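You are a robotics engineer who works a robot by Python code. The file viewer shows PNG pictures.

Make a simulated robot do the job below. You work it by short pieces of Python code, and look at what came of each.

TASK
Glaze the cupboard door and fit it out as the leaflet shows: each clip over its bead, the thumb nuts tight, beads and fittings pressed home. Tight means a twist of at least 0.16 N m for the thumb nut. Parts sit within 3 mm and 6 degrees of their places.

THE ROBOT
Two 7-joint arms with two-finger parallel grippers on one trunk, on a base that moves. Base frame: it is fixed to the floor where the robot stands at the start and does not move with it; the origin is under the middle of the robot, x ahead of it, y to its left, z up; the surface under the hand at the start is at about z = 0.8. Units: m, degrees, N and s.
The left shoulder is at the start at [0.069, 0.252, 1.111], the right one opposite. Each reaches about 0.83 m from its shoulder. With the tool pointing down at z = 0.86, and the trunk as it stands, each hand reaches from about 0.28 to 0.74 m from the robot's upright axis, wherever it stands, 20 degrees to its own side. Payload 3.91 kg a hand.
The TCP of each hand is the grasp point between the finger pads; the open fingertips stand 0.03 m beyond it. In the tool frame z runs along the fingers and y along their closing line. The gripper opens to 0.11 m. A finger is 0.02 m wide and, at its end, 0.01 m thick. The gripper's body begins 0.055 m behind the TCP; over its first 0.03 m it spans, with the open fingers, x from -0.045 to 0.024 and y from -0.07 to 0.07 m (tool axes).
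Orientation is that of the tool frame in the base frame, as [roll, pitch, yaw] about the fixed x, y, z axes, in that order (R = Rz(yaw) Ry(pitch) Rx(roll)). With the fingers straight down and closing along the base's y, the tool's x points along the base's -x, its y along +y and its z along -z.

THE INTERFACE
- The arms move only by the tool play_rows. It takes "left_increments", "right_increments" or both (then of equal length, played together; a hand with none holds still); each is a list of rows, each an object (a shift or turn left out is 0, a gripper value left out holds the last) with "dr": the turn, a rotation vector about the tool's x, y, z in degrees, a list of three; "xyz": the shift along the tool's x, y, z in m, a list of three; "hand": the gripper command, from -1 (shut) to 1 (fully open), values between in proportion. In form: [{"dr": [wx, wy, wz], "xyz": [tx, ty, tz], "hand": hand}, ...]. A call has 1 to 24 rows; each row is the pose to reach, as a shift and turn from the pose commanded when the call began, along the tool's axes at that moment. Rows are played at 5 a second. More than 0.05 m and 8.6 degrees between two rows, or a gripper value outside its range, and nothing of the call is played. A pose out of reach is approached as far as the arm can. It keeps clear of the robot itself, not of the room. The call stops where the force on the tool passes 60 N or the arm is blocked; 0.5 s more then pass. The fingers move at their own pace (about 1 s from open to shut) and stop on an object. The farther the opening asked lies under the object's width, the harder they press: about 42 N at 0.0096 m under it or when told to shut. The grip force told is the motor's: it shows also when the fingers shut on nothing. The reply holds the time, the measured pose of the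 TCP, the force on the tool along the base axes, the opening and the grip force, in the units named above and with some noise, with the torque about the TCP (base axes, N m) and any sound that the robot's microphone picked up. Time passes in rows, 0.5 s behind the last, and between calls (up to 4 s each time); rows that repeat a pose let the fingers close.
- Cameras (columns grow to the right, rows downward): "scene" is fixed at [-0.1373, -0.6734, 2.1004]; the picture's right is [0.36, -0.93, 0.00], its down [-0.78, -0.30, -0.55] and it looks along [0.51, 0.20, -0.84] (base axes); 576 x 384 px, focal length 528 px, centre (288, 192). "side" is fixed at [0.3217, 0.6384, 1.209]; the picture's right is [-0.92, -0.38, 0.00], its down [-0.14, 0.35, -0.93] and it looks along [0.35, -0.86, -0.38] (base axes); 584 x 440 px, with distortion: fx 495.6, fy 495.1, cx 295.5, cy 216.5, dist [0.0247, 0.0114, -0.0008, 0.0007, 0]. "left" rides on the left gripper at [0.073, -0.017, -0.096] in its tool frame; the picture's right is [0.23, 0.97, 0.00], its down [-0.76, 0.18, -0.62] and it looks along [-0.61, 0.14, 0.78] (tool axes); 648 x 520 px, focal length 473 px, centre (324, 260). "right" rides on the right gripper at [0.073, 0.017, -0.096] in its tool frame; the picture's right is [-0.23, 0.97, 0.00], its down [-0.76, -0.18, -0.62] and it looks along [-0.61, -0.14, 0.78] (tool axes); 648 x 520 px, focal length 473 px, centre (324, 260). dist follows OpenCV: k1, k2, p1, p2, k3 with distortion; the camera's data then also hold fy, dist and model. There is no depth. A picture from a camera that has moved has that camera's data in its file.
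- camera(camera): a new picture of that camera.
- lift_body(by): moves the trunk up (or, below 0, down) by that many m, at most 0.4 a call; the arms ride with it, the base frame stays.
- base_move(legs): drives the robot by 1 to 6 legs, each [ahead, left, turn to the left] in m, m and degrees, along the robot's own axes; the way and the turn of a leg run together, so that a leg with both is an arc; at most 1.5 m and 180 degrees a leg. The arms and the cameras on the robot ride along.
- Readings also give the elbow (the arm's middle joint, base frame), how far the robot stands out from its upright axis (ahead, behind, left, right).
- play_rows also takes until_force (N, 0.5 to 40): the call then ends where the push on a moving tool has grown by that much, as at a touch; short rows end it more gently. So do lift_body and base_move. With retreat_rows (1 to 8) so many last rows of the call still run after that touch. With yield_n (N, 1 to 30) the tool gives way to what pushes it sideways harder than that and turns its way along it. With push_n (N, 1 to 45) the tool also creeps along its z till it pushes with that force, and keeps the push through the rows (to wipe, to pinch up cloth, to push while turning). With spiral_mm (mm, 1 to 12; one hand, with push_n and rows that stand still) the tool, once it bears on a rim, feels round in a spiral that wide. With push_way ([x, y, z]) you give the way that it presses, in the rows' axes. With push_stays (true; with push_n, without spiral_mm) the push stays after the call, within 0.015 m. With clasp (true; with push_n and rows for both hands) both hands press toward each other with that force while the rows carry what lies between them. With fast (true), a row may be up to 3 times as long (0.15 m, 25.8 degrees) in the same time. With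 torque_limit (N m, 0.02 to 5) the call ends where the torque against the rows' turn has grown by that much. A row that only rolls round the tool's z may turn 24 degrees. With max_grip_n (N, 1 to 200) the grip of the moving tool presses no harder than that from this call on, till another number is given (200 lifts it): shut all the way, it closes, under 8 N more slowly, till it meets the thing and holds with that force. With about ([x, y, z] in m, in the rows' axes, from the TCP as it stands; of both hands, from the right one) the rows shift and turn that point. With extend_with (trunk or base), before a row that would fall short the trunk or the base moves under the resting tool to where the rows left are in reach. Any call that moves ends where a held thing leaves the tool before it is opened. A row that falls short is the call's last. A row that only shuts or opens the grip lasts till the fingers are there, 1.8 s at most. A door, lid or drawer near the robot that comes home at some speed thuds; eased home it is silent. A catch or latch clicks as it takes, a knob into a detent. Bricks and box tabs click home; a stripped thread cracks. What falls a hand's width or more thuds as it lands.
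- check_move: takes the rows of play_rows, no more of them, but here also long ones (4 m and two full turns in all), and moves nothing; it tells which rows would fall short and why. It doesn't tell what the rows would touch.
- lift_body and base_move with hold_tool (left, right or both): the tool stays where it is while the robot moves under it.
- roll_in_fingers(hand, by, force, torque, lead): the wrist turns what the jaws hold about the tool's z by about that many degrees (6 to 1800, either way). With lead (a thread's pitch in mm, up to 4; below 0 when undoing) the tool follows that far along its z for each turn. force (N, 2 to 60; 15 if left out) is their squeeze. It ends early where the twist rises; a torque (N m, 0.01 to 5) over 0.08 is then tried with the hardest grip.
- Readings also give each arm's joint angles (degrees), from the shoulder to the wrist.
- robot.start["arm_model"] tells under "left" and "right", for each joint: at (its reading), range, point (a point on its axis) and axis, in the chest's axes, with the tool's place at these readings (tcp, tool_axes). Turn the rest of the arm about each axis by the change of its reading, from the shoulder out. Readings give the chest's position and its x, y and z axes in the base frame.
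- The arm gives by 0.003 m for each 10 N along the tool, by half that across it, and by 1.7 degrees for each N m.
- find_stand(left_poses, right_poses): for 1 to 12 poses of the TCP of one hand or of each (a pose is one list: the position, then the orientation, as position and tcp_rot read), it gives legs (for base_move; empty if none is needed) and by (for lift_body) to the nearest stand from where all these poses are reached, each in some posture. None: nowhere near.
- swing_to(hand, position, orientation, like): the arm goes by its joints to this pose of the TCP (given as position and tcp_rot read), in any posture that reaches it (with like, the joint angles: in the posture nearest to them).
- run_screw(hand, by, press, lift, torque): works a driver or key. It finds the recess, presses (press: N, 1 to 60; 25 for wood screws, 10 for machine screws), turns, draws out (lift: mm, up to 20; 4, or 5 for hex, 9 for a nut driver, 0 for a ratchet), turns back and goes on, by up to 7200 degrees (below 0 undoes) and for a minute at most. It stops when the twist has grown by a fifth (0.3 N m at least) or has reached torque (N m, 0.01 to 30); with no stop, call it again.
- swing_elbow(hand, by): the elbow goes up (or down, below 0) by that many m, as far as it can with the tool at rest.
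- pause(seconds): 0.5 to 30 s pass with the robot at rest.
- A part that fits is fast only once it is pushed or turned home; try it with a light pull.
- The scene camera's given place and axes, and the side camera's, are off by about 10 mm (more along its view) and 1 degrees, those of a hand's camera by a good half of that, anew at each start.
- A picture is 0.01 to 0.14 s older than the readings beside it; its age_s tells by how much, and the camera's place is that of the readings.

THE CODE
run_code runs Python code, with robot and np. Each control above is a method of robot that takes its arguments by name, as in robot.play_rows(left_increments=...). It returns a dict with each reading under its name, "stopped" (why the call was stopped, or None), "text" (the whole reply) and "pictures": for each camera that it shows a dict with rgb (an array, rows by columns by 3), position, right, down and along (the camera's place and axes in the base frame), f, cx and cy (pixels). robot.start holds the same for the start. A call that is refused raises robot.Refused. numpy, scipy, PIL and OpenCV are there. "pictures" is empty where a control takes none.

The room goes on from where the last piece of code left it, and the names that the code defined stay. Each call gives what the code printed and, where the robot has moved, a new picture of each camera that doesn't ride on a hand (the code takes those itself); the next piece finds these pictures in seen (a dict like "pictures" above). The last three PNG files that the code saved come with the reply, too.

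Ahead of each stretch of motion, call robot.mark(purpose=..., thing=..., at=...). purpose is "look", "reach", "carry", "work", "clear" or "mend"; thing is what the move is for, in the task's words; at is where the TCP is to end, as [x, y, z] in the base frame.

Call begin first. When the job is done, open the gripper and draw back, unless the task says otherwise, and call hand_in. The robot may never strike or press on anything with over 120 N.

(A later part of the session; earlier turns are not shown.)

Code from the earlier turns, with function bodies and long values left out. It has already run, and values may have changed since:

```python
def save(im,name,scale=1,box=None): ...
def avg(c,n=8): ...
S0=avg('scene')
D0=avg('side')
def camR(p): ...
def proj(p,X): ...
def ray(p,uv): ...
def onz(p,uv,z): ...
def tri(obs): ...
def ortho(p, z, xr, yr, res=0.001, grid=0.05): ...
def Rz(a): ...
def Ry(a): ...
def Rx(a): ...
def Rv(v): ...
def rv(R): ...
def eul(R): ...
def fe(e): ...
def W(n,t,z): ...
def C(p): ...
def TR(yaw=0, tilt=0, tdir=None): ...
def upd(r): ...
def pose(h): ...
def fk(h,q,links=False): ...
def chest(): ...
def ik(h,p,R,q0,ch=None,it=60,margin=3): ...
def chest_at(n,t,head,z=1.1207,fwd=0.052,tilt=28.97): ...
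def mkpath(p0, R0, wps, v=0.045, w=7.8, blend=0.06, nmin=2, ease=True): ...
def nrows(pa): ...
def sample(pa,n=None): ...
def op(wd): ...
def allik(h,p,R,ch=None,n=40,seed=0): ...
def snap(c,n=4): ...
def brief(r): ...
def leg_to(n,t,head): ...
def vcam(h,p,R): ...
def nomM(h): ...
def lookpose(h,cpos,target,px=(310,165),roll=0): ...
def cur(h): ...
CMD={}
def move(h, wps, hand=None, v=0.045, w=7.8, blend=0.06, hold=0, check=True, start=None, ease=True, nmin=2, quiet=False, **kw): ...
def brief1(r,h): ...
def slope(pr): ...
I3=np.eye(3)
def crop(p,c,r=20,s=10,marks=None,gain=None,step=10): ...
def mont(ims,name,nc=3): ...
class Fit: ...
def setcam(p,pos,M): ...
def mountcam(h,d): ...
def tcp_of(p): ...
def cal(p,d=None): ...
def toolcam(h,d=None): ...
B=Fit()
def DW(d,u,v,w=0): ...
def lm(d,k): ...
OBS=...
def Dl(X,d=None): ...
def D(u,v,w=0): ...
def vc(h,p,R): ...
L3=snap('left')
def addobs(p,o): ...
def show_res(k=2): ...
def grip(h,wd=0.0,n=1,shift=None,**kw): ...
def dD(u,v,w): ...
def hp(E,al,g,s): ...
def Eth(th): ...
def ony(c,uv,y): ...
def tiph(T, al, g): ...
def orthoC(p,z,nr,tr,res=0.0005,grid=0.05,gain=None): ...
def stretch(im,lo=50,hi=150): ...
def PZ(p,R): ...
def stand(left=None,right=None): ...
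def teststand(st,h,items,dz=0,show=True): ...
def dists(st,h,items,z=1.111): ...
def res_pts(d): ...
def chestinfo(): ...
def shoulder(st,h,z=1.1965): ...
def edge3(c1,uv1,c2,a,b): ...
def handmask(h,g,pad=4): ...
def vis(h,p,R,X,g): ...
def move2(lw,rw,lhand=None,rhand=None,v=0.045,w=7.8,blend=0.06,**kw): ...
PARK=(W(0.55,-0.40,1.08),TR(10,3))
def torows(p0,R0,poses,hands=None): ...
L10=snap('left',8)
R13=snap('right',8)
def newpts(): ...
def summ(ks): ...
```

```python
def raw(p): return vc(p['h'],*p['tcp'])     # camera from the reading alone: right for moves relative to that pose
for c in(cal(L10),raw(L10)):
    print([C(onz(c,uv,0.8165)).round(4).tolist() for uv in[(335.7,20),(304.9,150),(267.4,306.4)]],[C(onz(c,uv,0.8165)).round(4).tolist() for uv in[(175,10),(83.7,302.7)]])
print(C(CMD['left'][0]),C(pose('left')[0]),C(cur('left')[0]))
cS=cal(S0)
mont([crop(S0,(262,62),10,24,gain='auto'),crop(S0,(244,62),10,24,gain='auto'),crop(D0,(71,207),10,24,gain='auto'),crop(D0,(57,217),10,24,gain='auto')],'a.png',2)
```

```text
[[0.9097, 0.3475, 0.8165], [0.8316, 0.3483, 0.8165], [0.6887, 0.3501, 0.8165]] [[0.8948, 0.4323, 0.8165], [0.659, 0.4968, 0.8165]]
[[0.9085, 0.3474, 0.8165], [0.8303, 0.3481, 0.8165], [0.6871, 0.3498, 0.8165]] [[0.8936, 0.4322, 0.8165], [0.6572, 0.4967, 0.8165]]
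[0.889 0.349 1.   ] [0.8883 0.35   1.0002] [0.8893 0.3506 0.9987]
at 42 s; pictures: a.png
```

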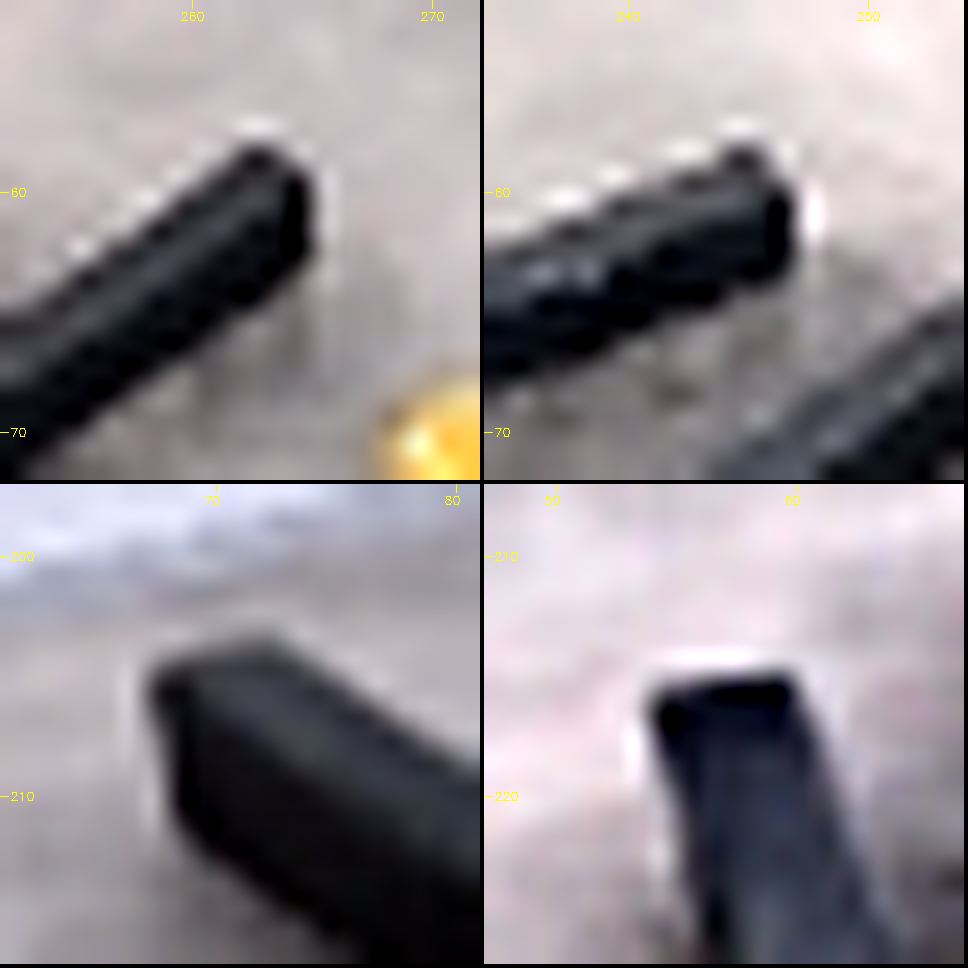

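```python
for a,b in[((262.6,57.7),(67,204.7)),((265,60),(72,203.2))]:
    X,e=tri([(cal(S0),a),(cal(D0),b)]);print(C(X),e)
def truepose(p):
    pp,R=p['tcp'];x=B.v.get('e%d'%p['i'],np.zeros(6));return pp+x[:3],Rv(x[3:])@R
def rebase(p):
    # take the fitted pose of picture p as where the hand's command stands
    CMD[p['h']]=truepose(p)
rebase(L10)
r=move('left',[(W(0.889,0.3477,0.840),TR(179.35))],hand=0.028,v=0.035)
L11=snap('left',8);save(L11,'a.png',2)
```

```text
[1.0897 0.3528 0.8153] [array([-0., -0.]), array([0., 0.])]
[1.0896 0.3411 0.8145] [array([-0. , -0.5]), array([0.6, 0.5])]
t 43.8 stopped: None | left C [0.8896 0.3503 0.8378] rot [180.0, 0.1, -23.2] F(C) [-0.2  0.1  0. ] T(C) [-0.01 -0.    0.01] open 0.0277 0.0 q [80.1, 84.6, -91.5, 55.7, -73.3, 62.6, 4.3] chest [0.1566, -0.1453, 1.2005]
  > left joints allow a turn about the tool's z of: [170.0, -160.0]
at 44 s; pictures: scene, side, a.png
```

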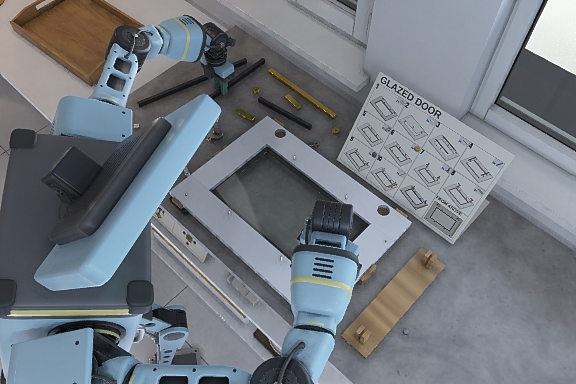

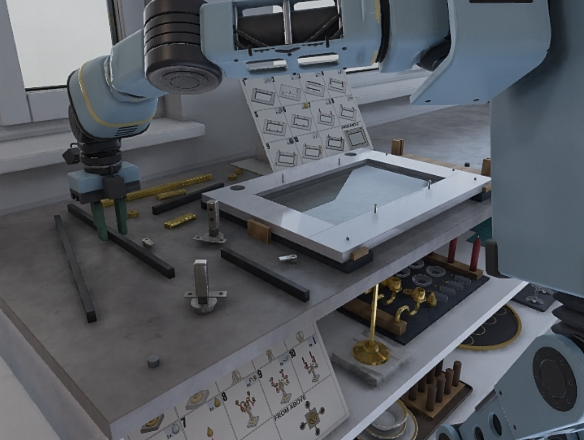

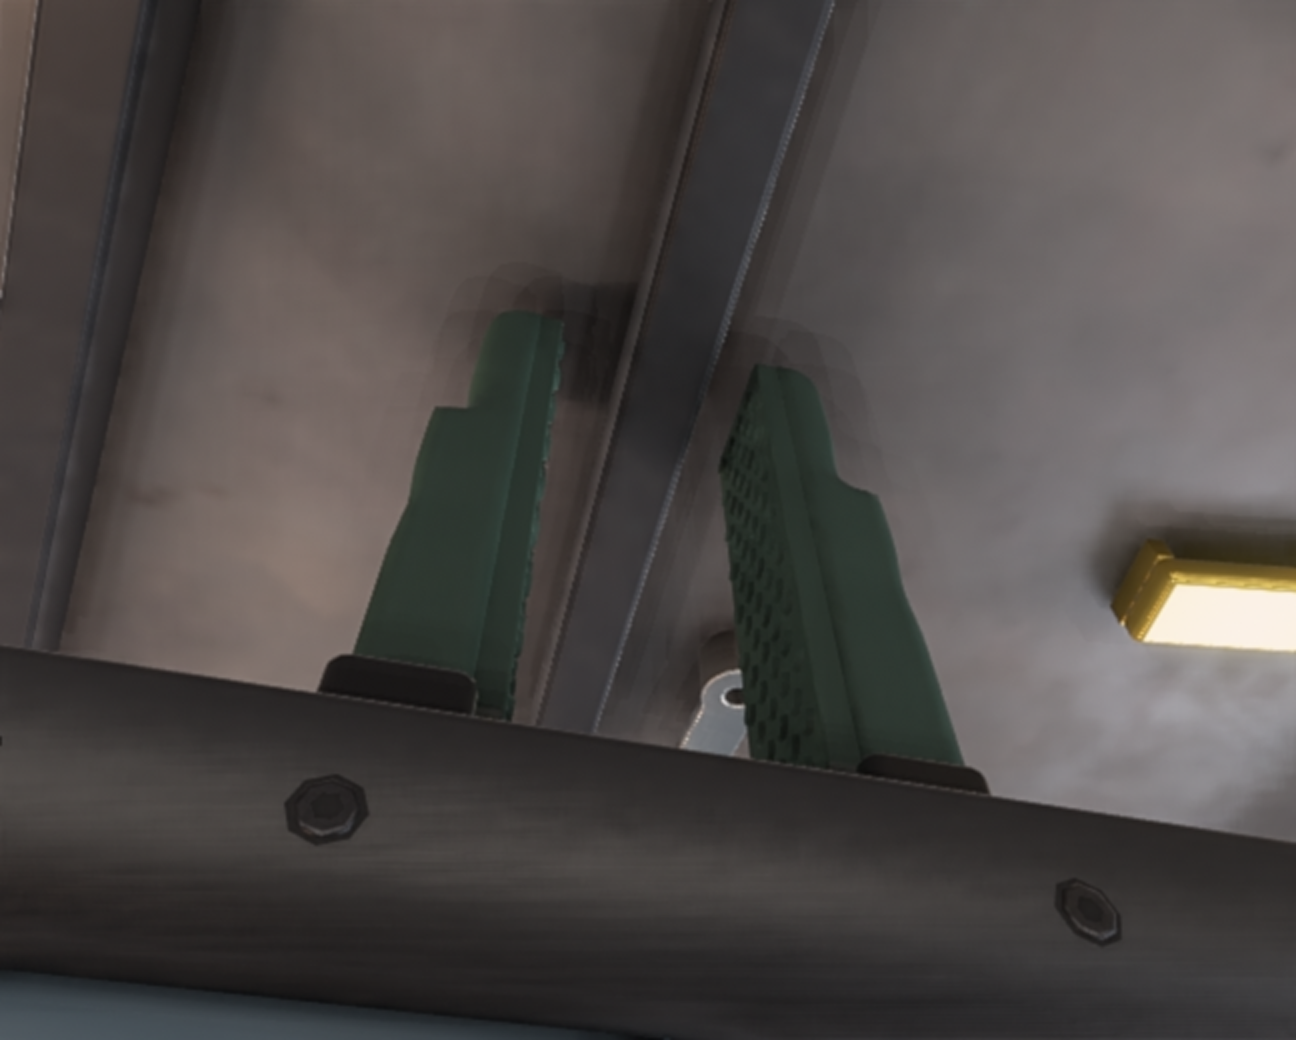

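```python
tc=toolcam('left')
for z in(0.021,0.0235):
    print(z,[onz(tc,uv,z).round(4).tolist() for uv in[(362.5,0),(416.5,0),(272.5,362),(298.5,366)]])
print(C(cur('left')[0]),C(pose('left')[0]))
addobs(L11,{'c2':(366.5,348.3)});B.solve(res_pts);show_res(1);print(C(truepose(L11)[0]))
mont([crop(L11,(385,20),40,8,gain=0.6),crop(L11,(290,340),40,8,gain=0.6)],'a.png',2)
```

```text
0.021 [[0.0571, -0.0046, 0.021], [0.0599, 0.0071, 0.021], [-0.0709, -0.0028, 0.021], [-0.0709, 0.0075, 0.021]]
0.0235 [[0.0567, -0.0044, 0.0235], [0.0596, 0.0076, 0.0235], [-0.074, -0.0024, 0.0235], [-0.074, 0.0081, 0.0235]]
[0.8886 0.3489 0.8378] [0.8896 0.3503 0.8378]
28 {'c2': [0.1, -0.0]} [-0.     -0.0011  0.     -0.0067  0.0004  0.0169]
[0.8899 0.3493 0.8378]
at 44 s; pictures: a.png
```

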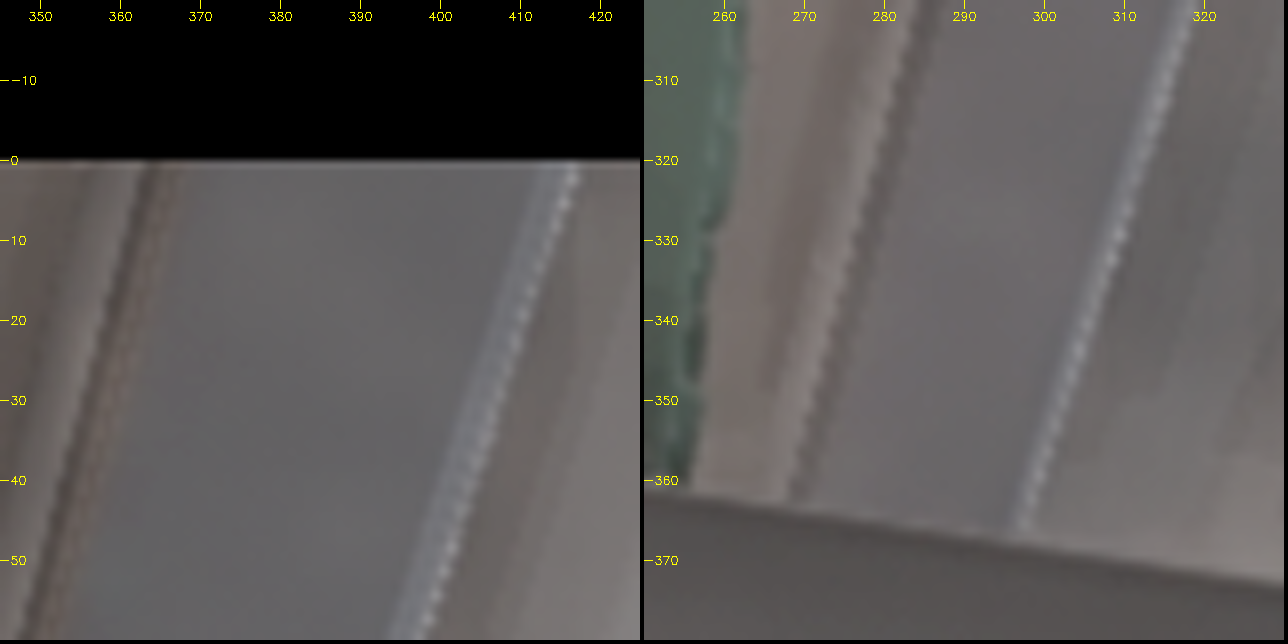

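```python
rebase(L11)
r=grip('left',0,n=3,shift=[0,0.0015,-0.0025])
assert 0.008<r['left_opening']<0.013
p,R=CMD['left'];dy=B.v['door'][2]
ph=D(0.1075,0,0.047)
robot.mark(purpose='carry',thing='long bead',at=list(D(0.11,0,0.031)))
wps=[(p+W(-0.01,0,0.10),R),(W(0.82,0.12,0.95),TR(130)),(ph+[0,0,0.045],TR(92+dy)),(ph,TR(90+dy))]
def sweep(h,wps,pts,**kw):
    for p,R,s in sample(mkpath(*CMD[h],wps,**kw)): print(round(s,2),[C(p+R@np.array(x)).round(3).tolist() for x in pts])
sweep('left',wps,[(0.2,0,0.04),(-0.2,0,0.04)],v=0.042,w=7.8,blend=0.04)
```

```text
t 44.5 stopped: None | left C [0.8892 0.3482 0.84  ] rot [-179.9, 0.1, -23.2] F(C) [-0.1  0.6  0.1] T(C) [-0.01  0.01 -0.03] open 0.0109 41.9 q [80.4, 84.9, -91.3, 56.5, -73.9, 62.9, 4.9] chest [0.1567, -0.1453, 1.2005]
  > left joints allow a turn about the tool's z of: [170.0, -160.0]
0.24 [[1.087, 0.346, 0.824], [0.687, 0.349, 0.825]]
0.64 [[1.083, 0.346, 0.864], [0.683, 0.349, 0.865]]
1.06 [[1.075, 0.316, 0.897], [0.676, 0.345, 0.898]]
1.23 [[1.062, 0.256, 0.902], [0.67, 0.337, 0.903]]
1.38 [[1.046, 0.197, 0.904], [0.668, 0.327, 0.904]]
1.53 [[1.027, 0.139, 0.905], [0.669, 0.317, 0.906]]
1.68 [[1.005, 0.082, 0.907], [0.673, 0.305, 0.907]]
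1.83 [[0.98, 0.027, 0.908], [0.68, 0.292, 0.908]]
1.98 [[0.954, -0.028, 0.909], [0.691, 0.273, 0.909]]
2.14 [[0.932, -0.082, 0.907], [0.705, 0.248, 0.907]]
2.3 [[0.913, -0.133, 0.904], [0.721, 0.218, 0.904]]
2.45 [[0.893, -0.181, 0.901], [0.737, 0.187, 0.901]]
2.6 [[0.872, -0.228, 0.898], [0.755, 0.154, 0.898]]
2.76 [[0.85, -0.273, 0.894], [0.773, 0.119, 0.894]]
2.92 [[0.828, -0.316, 0.889], [0.791, 0.083, 0.889]]
3.64 [[0.811, -0.34, 0.86], [0.806, 0.06, 0.86]]
4.0 [[0.808, -0.34, 0.844], [0.809, 0.06, 0.844]]
at 45 s; pictures: scene, side
```

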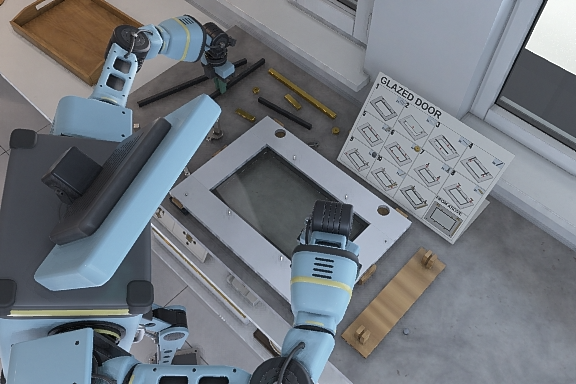

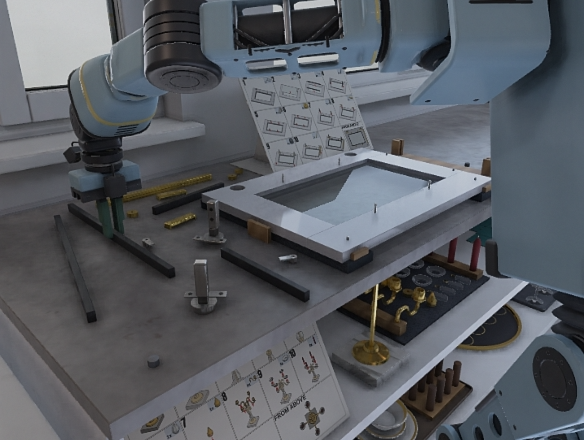

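```python
L12=snap('left',4)
r=move('left',wps,v=0.042,w=7.8,blend=0.04)
L13=snap('left',8);R14=snap('right',8);D9=snap('side',8);S5=snap('scene',8)
save(L13,'a.png',2);save(R14,'b.png',2);save(D9,'c.png',5,(230,110,480,260))
```

```text
t 48.4 stopped: None | left C [ 0.8076 -0.1387  0.8873] rot [-180.0, -0.1, -113.1] F(C) [ 0.4 -0.7  0.8] T(C) [-0.01 -0.04  0.  ] open 0.0109 41.9 q [93.6, 46.6, -84.5, 82.9, -100.6, 81.8, -16.4] chest [0.1565, -0.1452, 1.2008]
  > left joints allow a turn about the tool's z of: [150.0, -190.0]
at 48 s; pictures: scene, side, a.png, b.png, c.png
```

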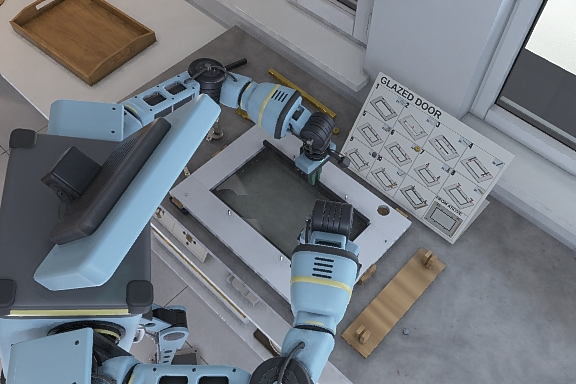

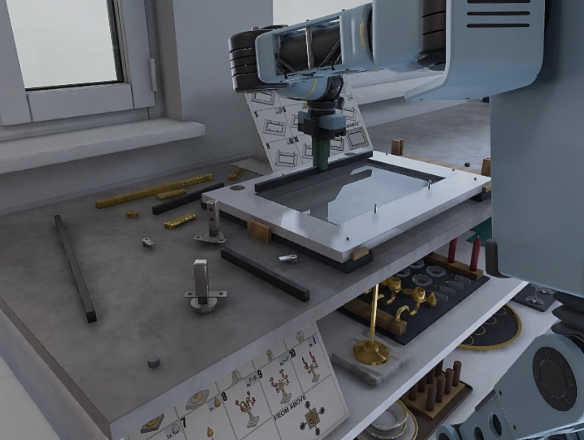

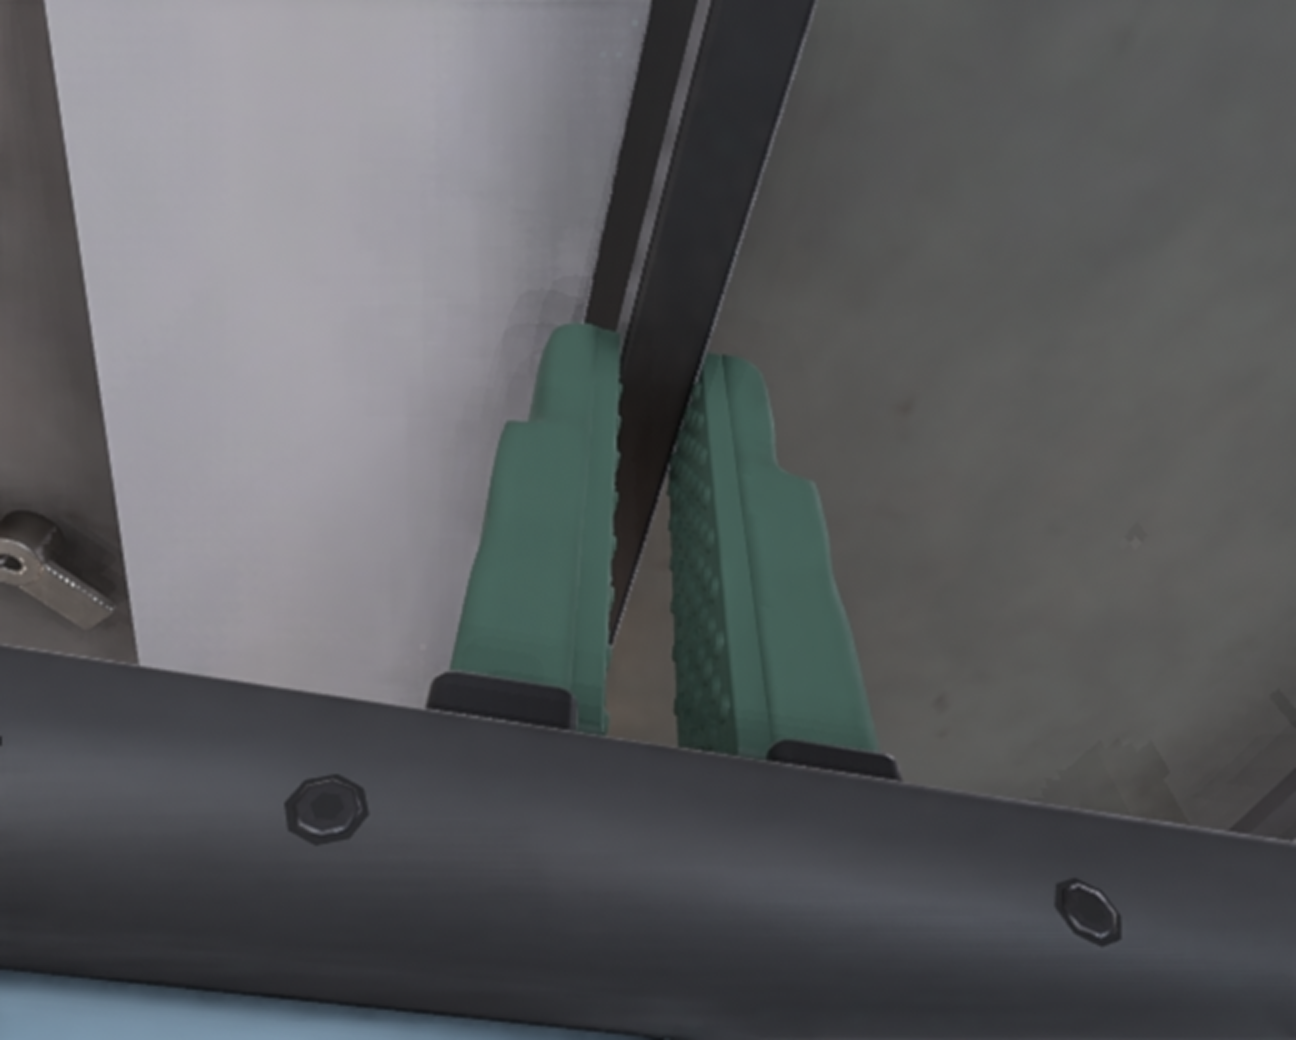

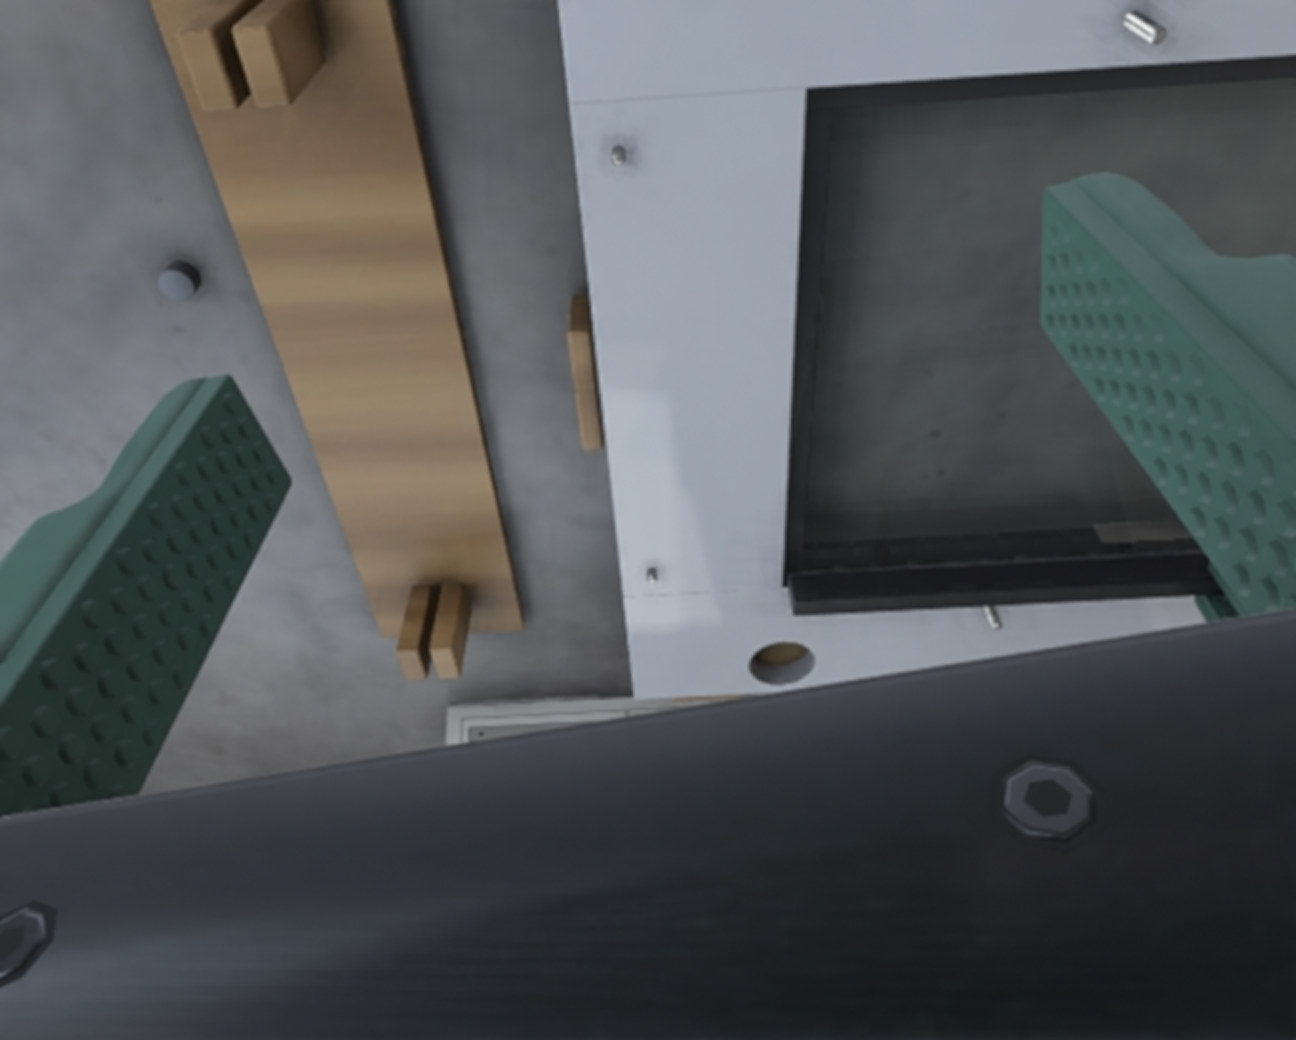

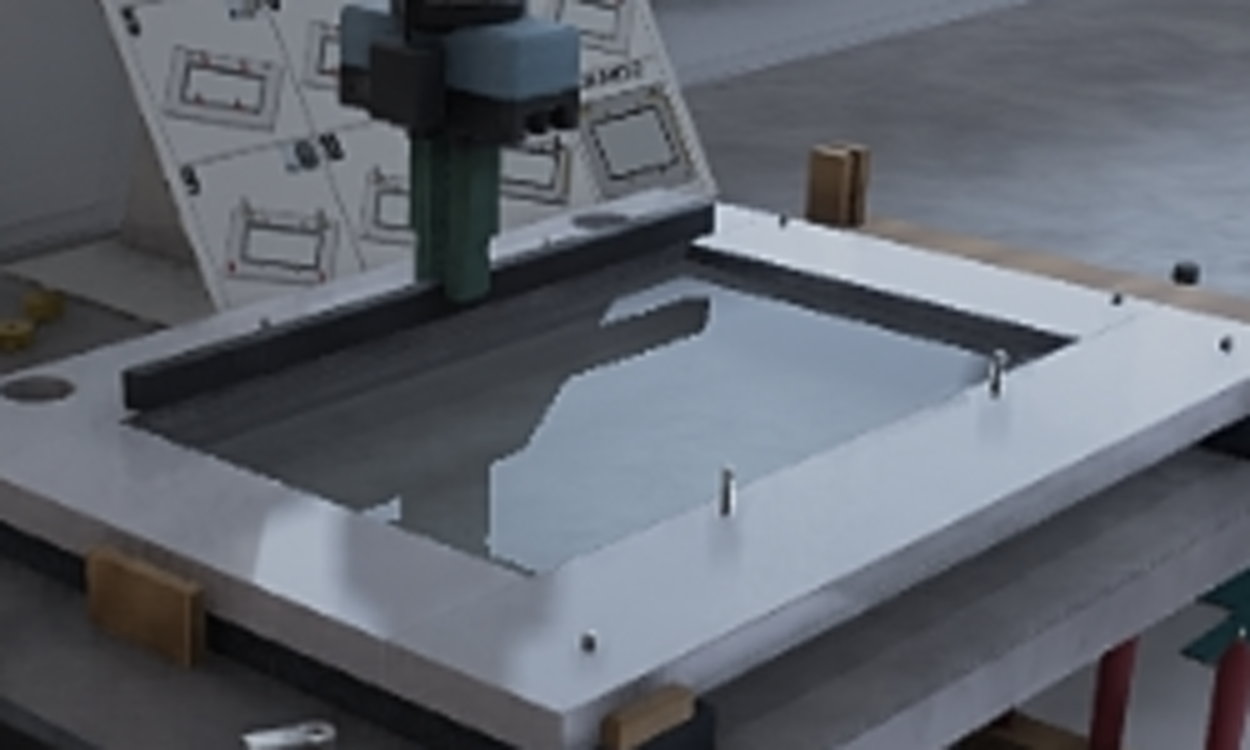

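```python
p,R=pose('left')
bc=np.array([p+R@np.array([x,y,z]) for x in(0.2005,-0.2005) for y in(0.00575,-0.00575) for z in(0.0235,0.0405)]);print(Dl(bc).round(4))
addobs(R14,{'iNR':(403.5,44),'FR':(316.7,349),'holeR':(390.8,331.5),'bufR':(88,141.7)});B.solve(res_pts)
allp=np.vstack([bc,lm(B.v,'iFR'),lm(B.v,'iFL')])
mont([crop(R14,(398,295),16,15,proj(cal(R14),allp),gain=0.6),crop(D9,(370,155),12,20,proj(cal(D9),allp),gain=0.6),crop(D9,(258,189),12,20,proj(cal(D9),allp),gain=0.6),crop(S5,(268,143),12,20,proj(cal(S5),allp),gain=0.6)],'a.png',2)
c=raw(L13);print([Dl(onz(c,uv,B.v['door'][3])).round(4).tolist() for uv in[(325.5,0),(292.5,161),(22,0),(69.5,332)]])
print([onz(toolcam('left'),uv,0.0235).round(4).tolist() for uv in[(353,0),(408,0),(306,322)]])
```

```text
[[ 0.0999 -0.1989  0.0268]
 [ 0.0999 -0.1989  0.0098]
 [ 0.1114 -0.1989  0.0268]
 [ 0.1114 -0.1989  0.0098]
 [ 0.1015  0.2021  0.0261]
 [ 0.1015  0.2021  0.0091]
 [ 0.113   0.2021  0.0261]
 [ 0.113   0.2021  0.0091]]
[[0.1176, -0.0489, 0.0], [0.117, 0.0013, 0.0], [0.1994, -0.0293, 0.0], [0.1988, 0.1082, 0.0]]
[[0.0562, -0.0065, 0.0235], [0.0592, 0.0057, 0.0235], [-0.0488, 0.0056, 0.0235]]
at 48 s; pictures: a.png
```

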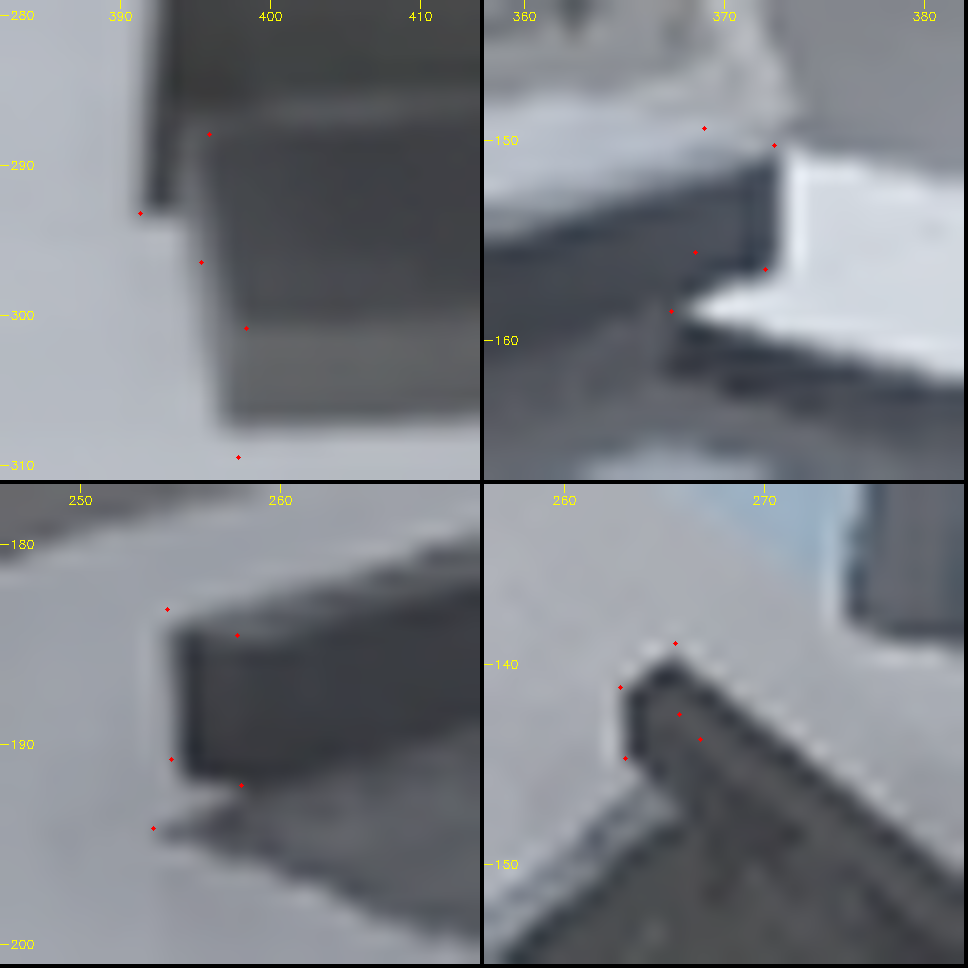

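```python
p,R=CMD['left'];R=Rz(0.3)@R
r=move('left',[(p+dD(0.001,-0.0005,-0.005),R),(p+dD(0.0025,-0.0005,-0.011),R),(p+dD(0.003,-0.0005,-0.021),R)],v=0.002,blend=0,ease=False,until_force=4)
print(Dl(r['left_position']))
L14=snap('left',8);R15=snap('right',8);D10=snap('side',8);S6=snap('scene',8)
mont([crop(R15,(398,288),16,15,gain=0.6),crop(D10,(370,159),12,20,gain=0.6),crop(D10,(258,193),12,20,gain=0.6),crop(L14,(330,90),80,3,gain=0.6,step=20)],'a.png',2)
```

```text
t 50.6 stopped: stopped in row 9 (left hand): the force on the tool changed by as much as was asked; the commanded pose now lies on the row's line, as far along as the tool got | left C [ 0.8107 -0.1425  0.8751] rot [-179.9, -0.7, -112.9] F(C) [-0.6 -0.1  0.5] T(C) [-0.29  0.02  0.  ] open 0.0109 42.1 q [92.4, 46.0, -84.5, 81.4, -101.0, 80.0, -16.9] chest [0.1564, -0.1451, 1.2008]
  > left joints allow a turn about the tool's z of: [150.0, -190.0]
  > stopped in row 9 (left hand): the force on the tool changed by as much as was asked; the commanded pose now lies on the row's line, as far along as the tool got
[ 0.1094 -0.0023  0.0377]
at 51 s; pictures: scene, side, a.png
```

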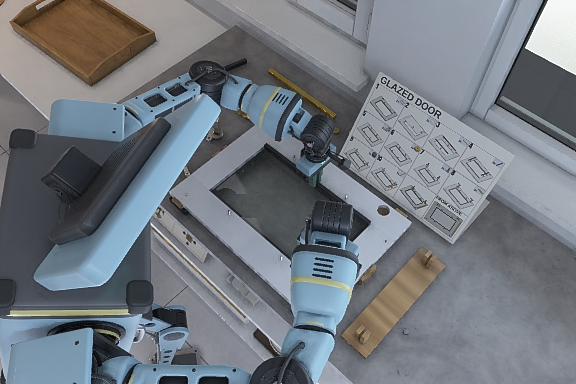

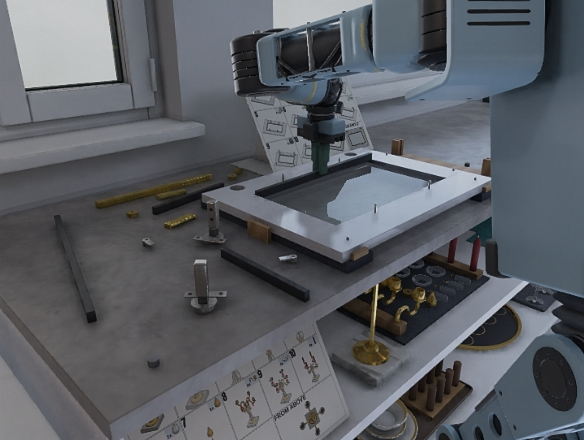

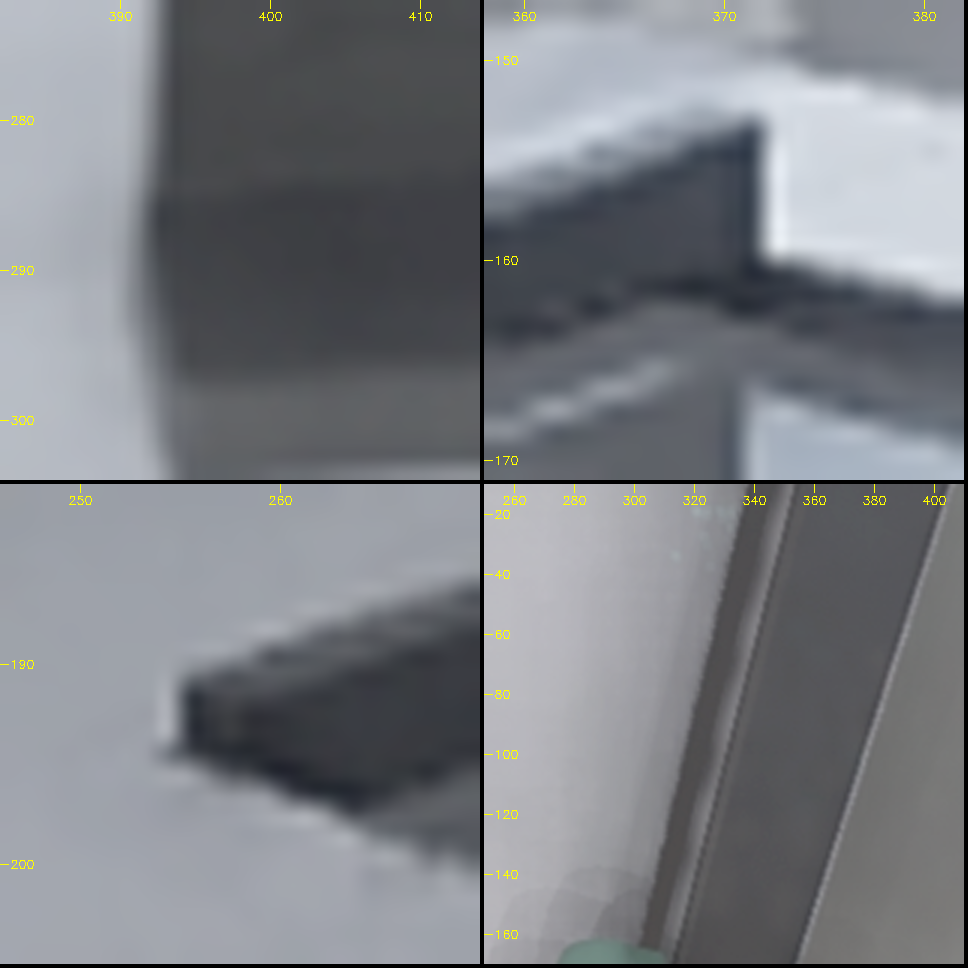

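```python
def rel(h,steps,dr=None,hand=None,**kw):
    # steps: shifts in the door's axes from the commanded pose, one per row
    p0,R0=CMD.get(h) or pose(h)
    rows=[{'xyz':[float(x) for x in R0.T@dD(*s)]} for s in steps]
    if hand is not None:
        for row,wd in zip(rows,hand if not np.isscalar(hand) else [hand]*len(rows)):
            if wd is not None: row['hand']=op(wd)
    if dr is not None:
        for i,row in enumerate(rows): row['dr']=[float(x) for x in R0.T@dD(*dr)*min(1,(i+1)/max(1,len(rows)//2))]
    had=h in CMD
    r=robot.play_rows(**{h+'_increments':rows},**kw);brief1(r,h);print('   door-local',Dl(r[h+'_position']).round(4))
    if had and not r['stopped'] and 'push_n' not in kw and 'yield_n' not in kw: CMD[h]=(p0+dD(*steps[-1]),(Rv(dD(*dr)) if dr is not None else I3)@R0)
    else: CMD.pop(h,None)
    return r
r=rel('left',[(0,0.001,0),(0,0.0018,0),(0,0.002,-0.001),(0,0.002,-0.0025),(0,0.002,-0.004),(0,0.002,-0.0055),(0,0.002,-0.007),(0,0.002,-0.0085)],until_force=8)
L14=snap('left',8);R15=snap('right',8);D10=snap('side',8);S6=snap('scene',8)
mont([crop(R15,(398,288),16,15,gain=0.6),crop(D10,(370,159),12,20,gain=0.6),crop(D10,(258,193),12,20,gain=0.6),crop(L14,(330,90),80,3,gain=0.6,step=20)],'a.png',2)
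```

```text
t 53.1 stopped: stopped in row 8 (left hand): the force on the tool changed by as much as was asked; the commanded pose now lies on the row's line, as far along as the tool got | left C [ 0.8083 -0.1409  0.8686] rot [-179.9, 0.3, -112.9] F(C) [-0.5 -2.4  0.2] T(C) [-0.01 -0.    0.1 ] open 0.0109 41.6 q [92.1, 45.6, -84.9, 80.9, -101.6, 80.4, -16.7] chest [0.1563, -0.1454, 1.2007]
  > left joints allow a turn about the tool's z of: [150.0, -190.0]
  > stopped in row 8 (left hand): the force on the tool changed by as much as was asked; the commanded pose now lies on the row's line, as far along as the tool got
   door-local [ 0.107  -0.0007  0.0312]
at 53 s; pictures: scene, side, a.png
```

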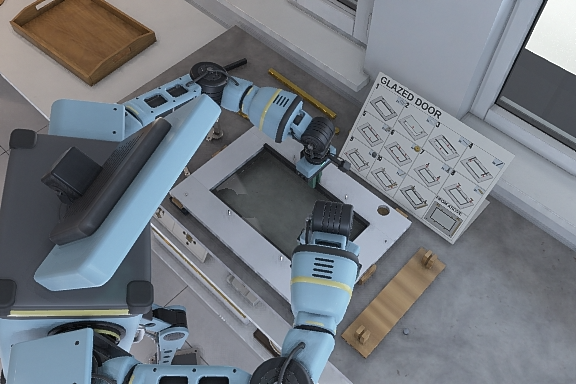

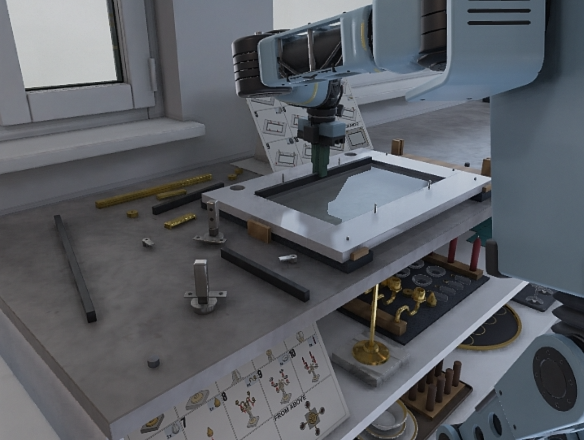

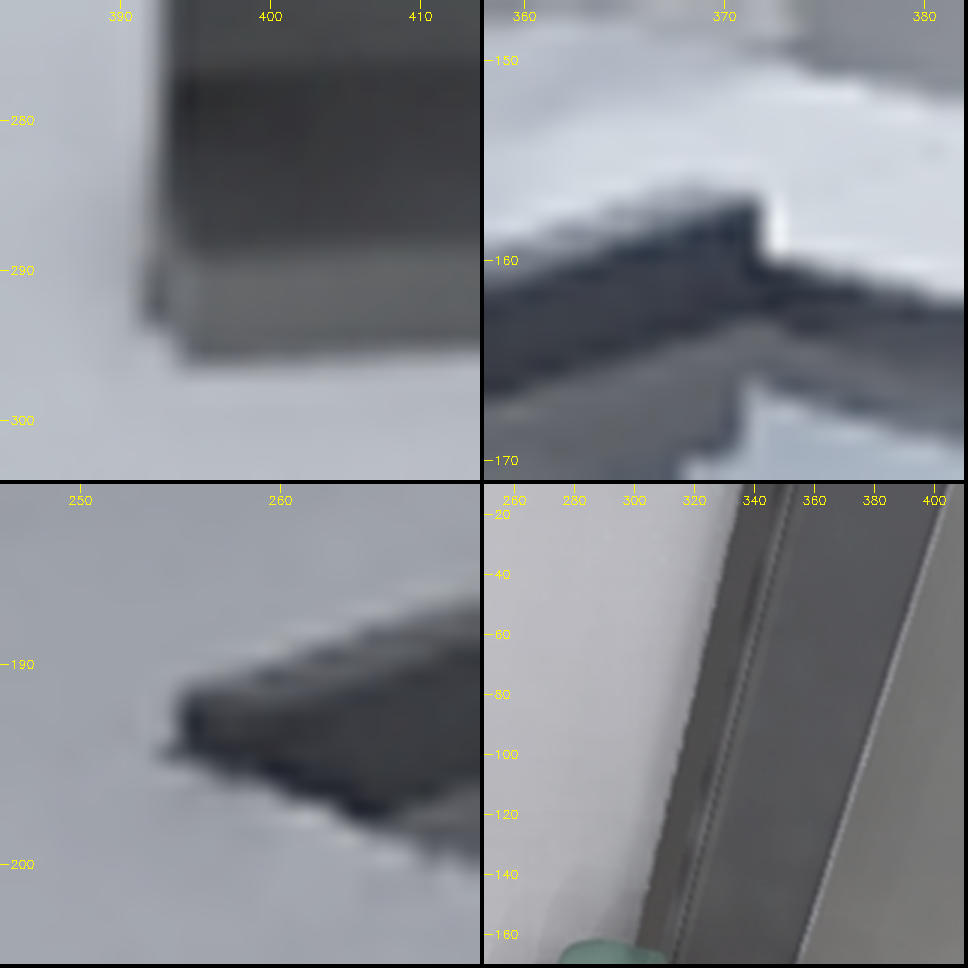

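```python
robot.mark(purpose='work',thing='long bead',at=list(D(0.111,0,0.030)))
r=rel('left',[(0.001*i,-0.0003,0) for i in range(1,7)],until_force=6)
L15=snap('left',4)
r=rel('left',[(0,0,0)]*6,push_n=25)
L16=snap('left',8);R16=snap('right',8);D11=snap('side',8)
mont([crop(R16,(398,288),16,15,gain=0.6),crop(D11,(370,159),12,20,gain=0.6),crop(D11,(258,193),12,20,gain=0.6),crop(L15,(330,90),80,3,gain=0.6,step=20),crop(L16,(330,90),80,3,gain=0.6,step=20)],'a.png',3)
```

```text
t 55.0 stopped: stopped in row 6 (left hand): the force on the tool changed by as much as was asked; the commanded pose now lies on the row's line, as far along as the tool got | left C [ 0.8116 -0.1417  0.8684] rot [-180.0, 0.3, -112.8] F(C) [-0.1 -4.1 -0.4] T(C) [-0.02  0.   -0.02] open 0.0109 41.5 q [92.2, 45.3, -84.7, 80.1, -101.4, 80.5, -17.3] chest [0.1563, -0.1457, 1.2008]
  > left joints allow a turn about the tool's z of: [150.0, -190.0]
  > heard: snap
  > stopped in row 6 (left hand): the force on the tool changed by as much as was asked; the commanded pose now lies on the row's line, as far along as the tool got
   door-local [ 0.1104 -0.0015  0.031 ]
t 56.4 stopped: None | left C [ 0.8116 -0.1417  0.8684] rot [-180.0, 0.2, -112.8] F(C) [-3.6 -0.8 24.7] T(C) [0.24 0.13 0.  ] open 0.0109 42.3 q [92.0, 45.0, -84.6, 79.4, -101.4, 80.4, -17.7] chest [0.1559, -0.1429, 1.2014]
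  > left joints allow a turn about the tool's z of: [150.0, -190.0]
   door-local [ 0.1104 -0.0015  0.031 ]
at 56 s; pictures: scene, side, a.png
```

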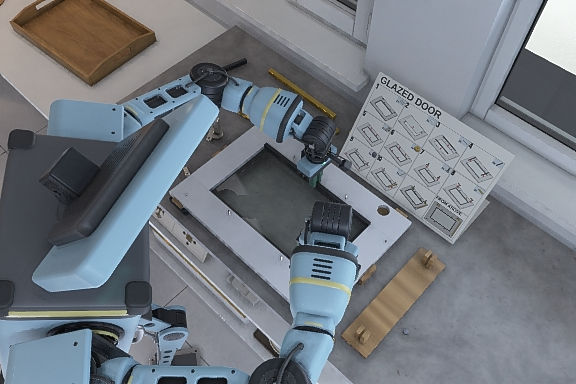

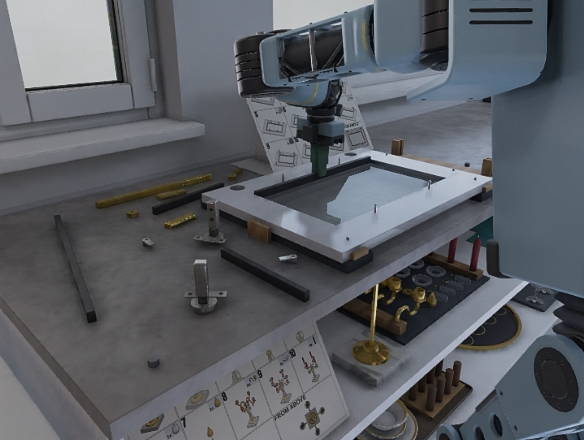

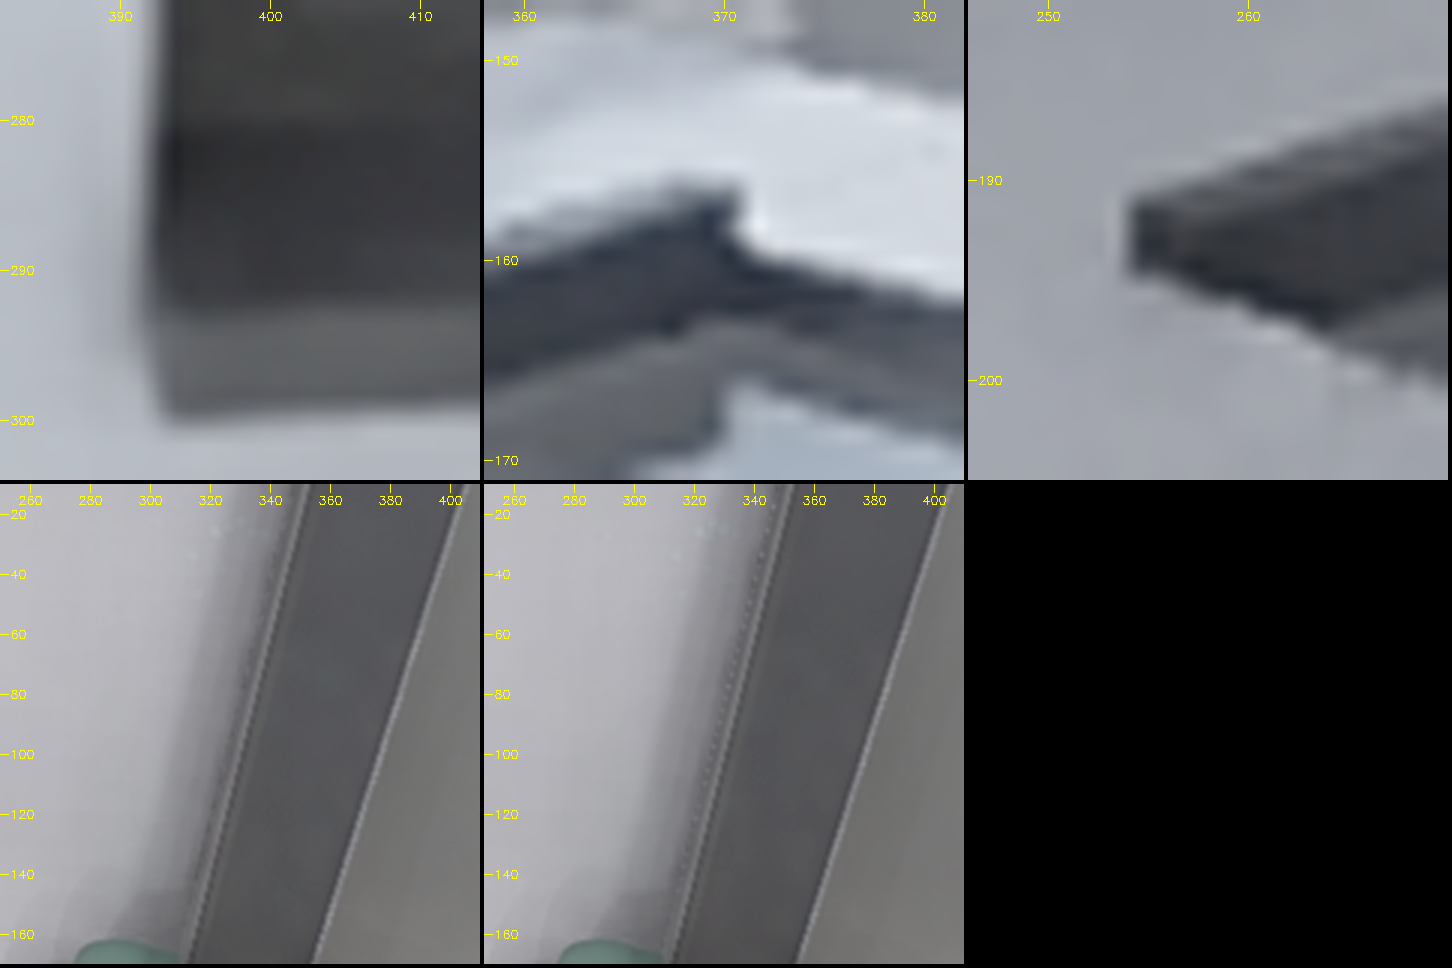

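```python
r=rel('left',[(0,0,0.001),(0,0,0.002),(0,0,0.0025),(0,0,0.0025)])
```

```text
t 57.3 stopped: None | left C [ 0.8116 -0.1417  0.8684] rot [-179.9, 0.2, -112.8] F(C) [-2.2 -0.6 18.4] T(C) [ 0.17  0.18 -0.01] open 0.0109 41.4 q [92.0, 45.1, -84.6, 79.6, -101.4, 80.4, -17.6] chest [0.1564, -0.1432, 1.2013]
  > left joints allow a turn about the tool's z of: [150.0, -190.0]
   door-local [ 0.1104 -0.0015  0.031 ]
at 57 s; pictures: scene, side
```

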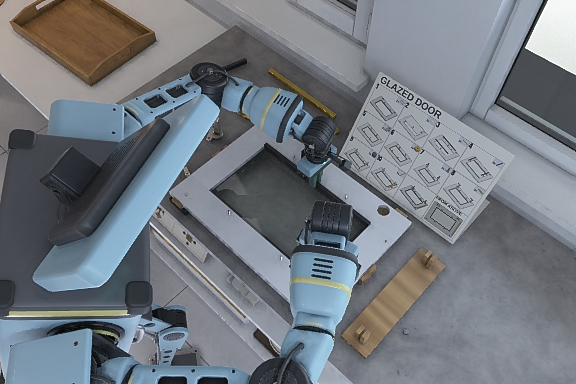

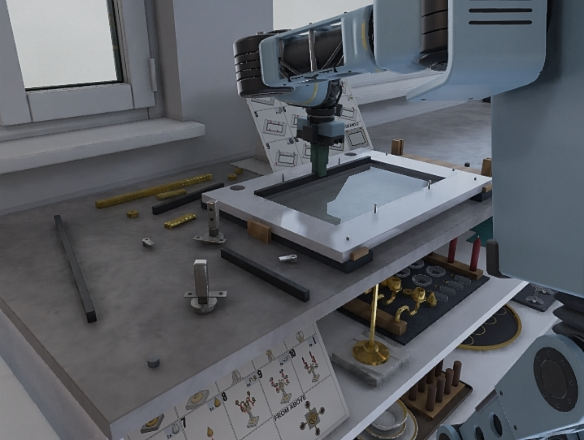

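```python
r=rel('left',[(0,0,0.004),(0,0,0.007),(0,0,0.009),(0,0,0.009)])
```

```text
t 58.2 stopped: None | left C [ 0.8116 -0.1417  0.8684] rot [-179.9, 0.2, -112.8] F(C) [-0.3 -3.8  0. ] T(C) [ 0.01 -0.04  0.01] open 0.0109 42.2 q [92.1, 45.4, -84.6, 80.2, -101.5, 80.5, -17.2] chest [0.1566, -0.1467, 1.2008]
  > left joints allow a turn about the tool's z of: [150.0, -190.0]
   door-local [ 0.1104 -0.0015  0.031 ]
at 58 s; pictures: scene, side
```

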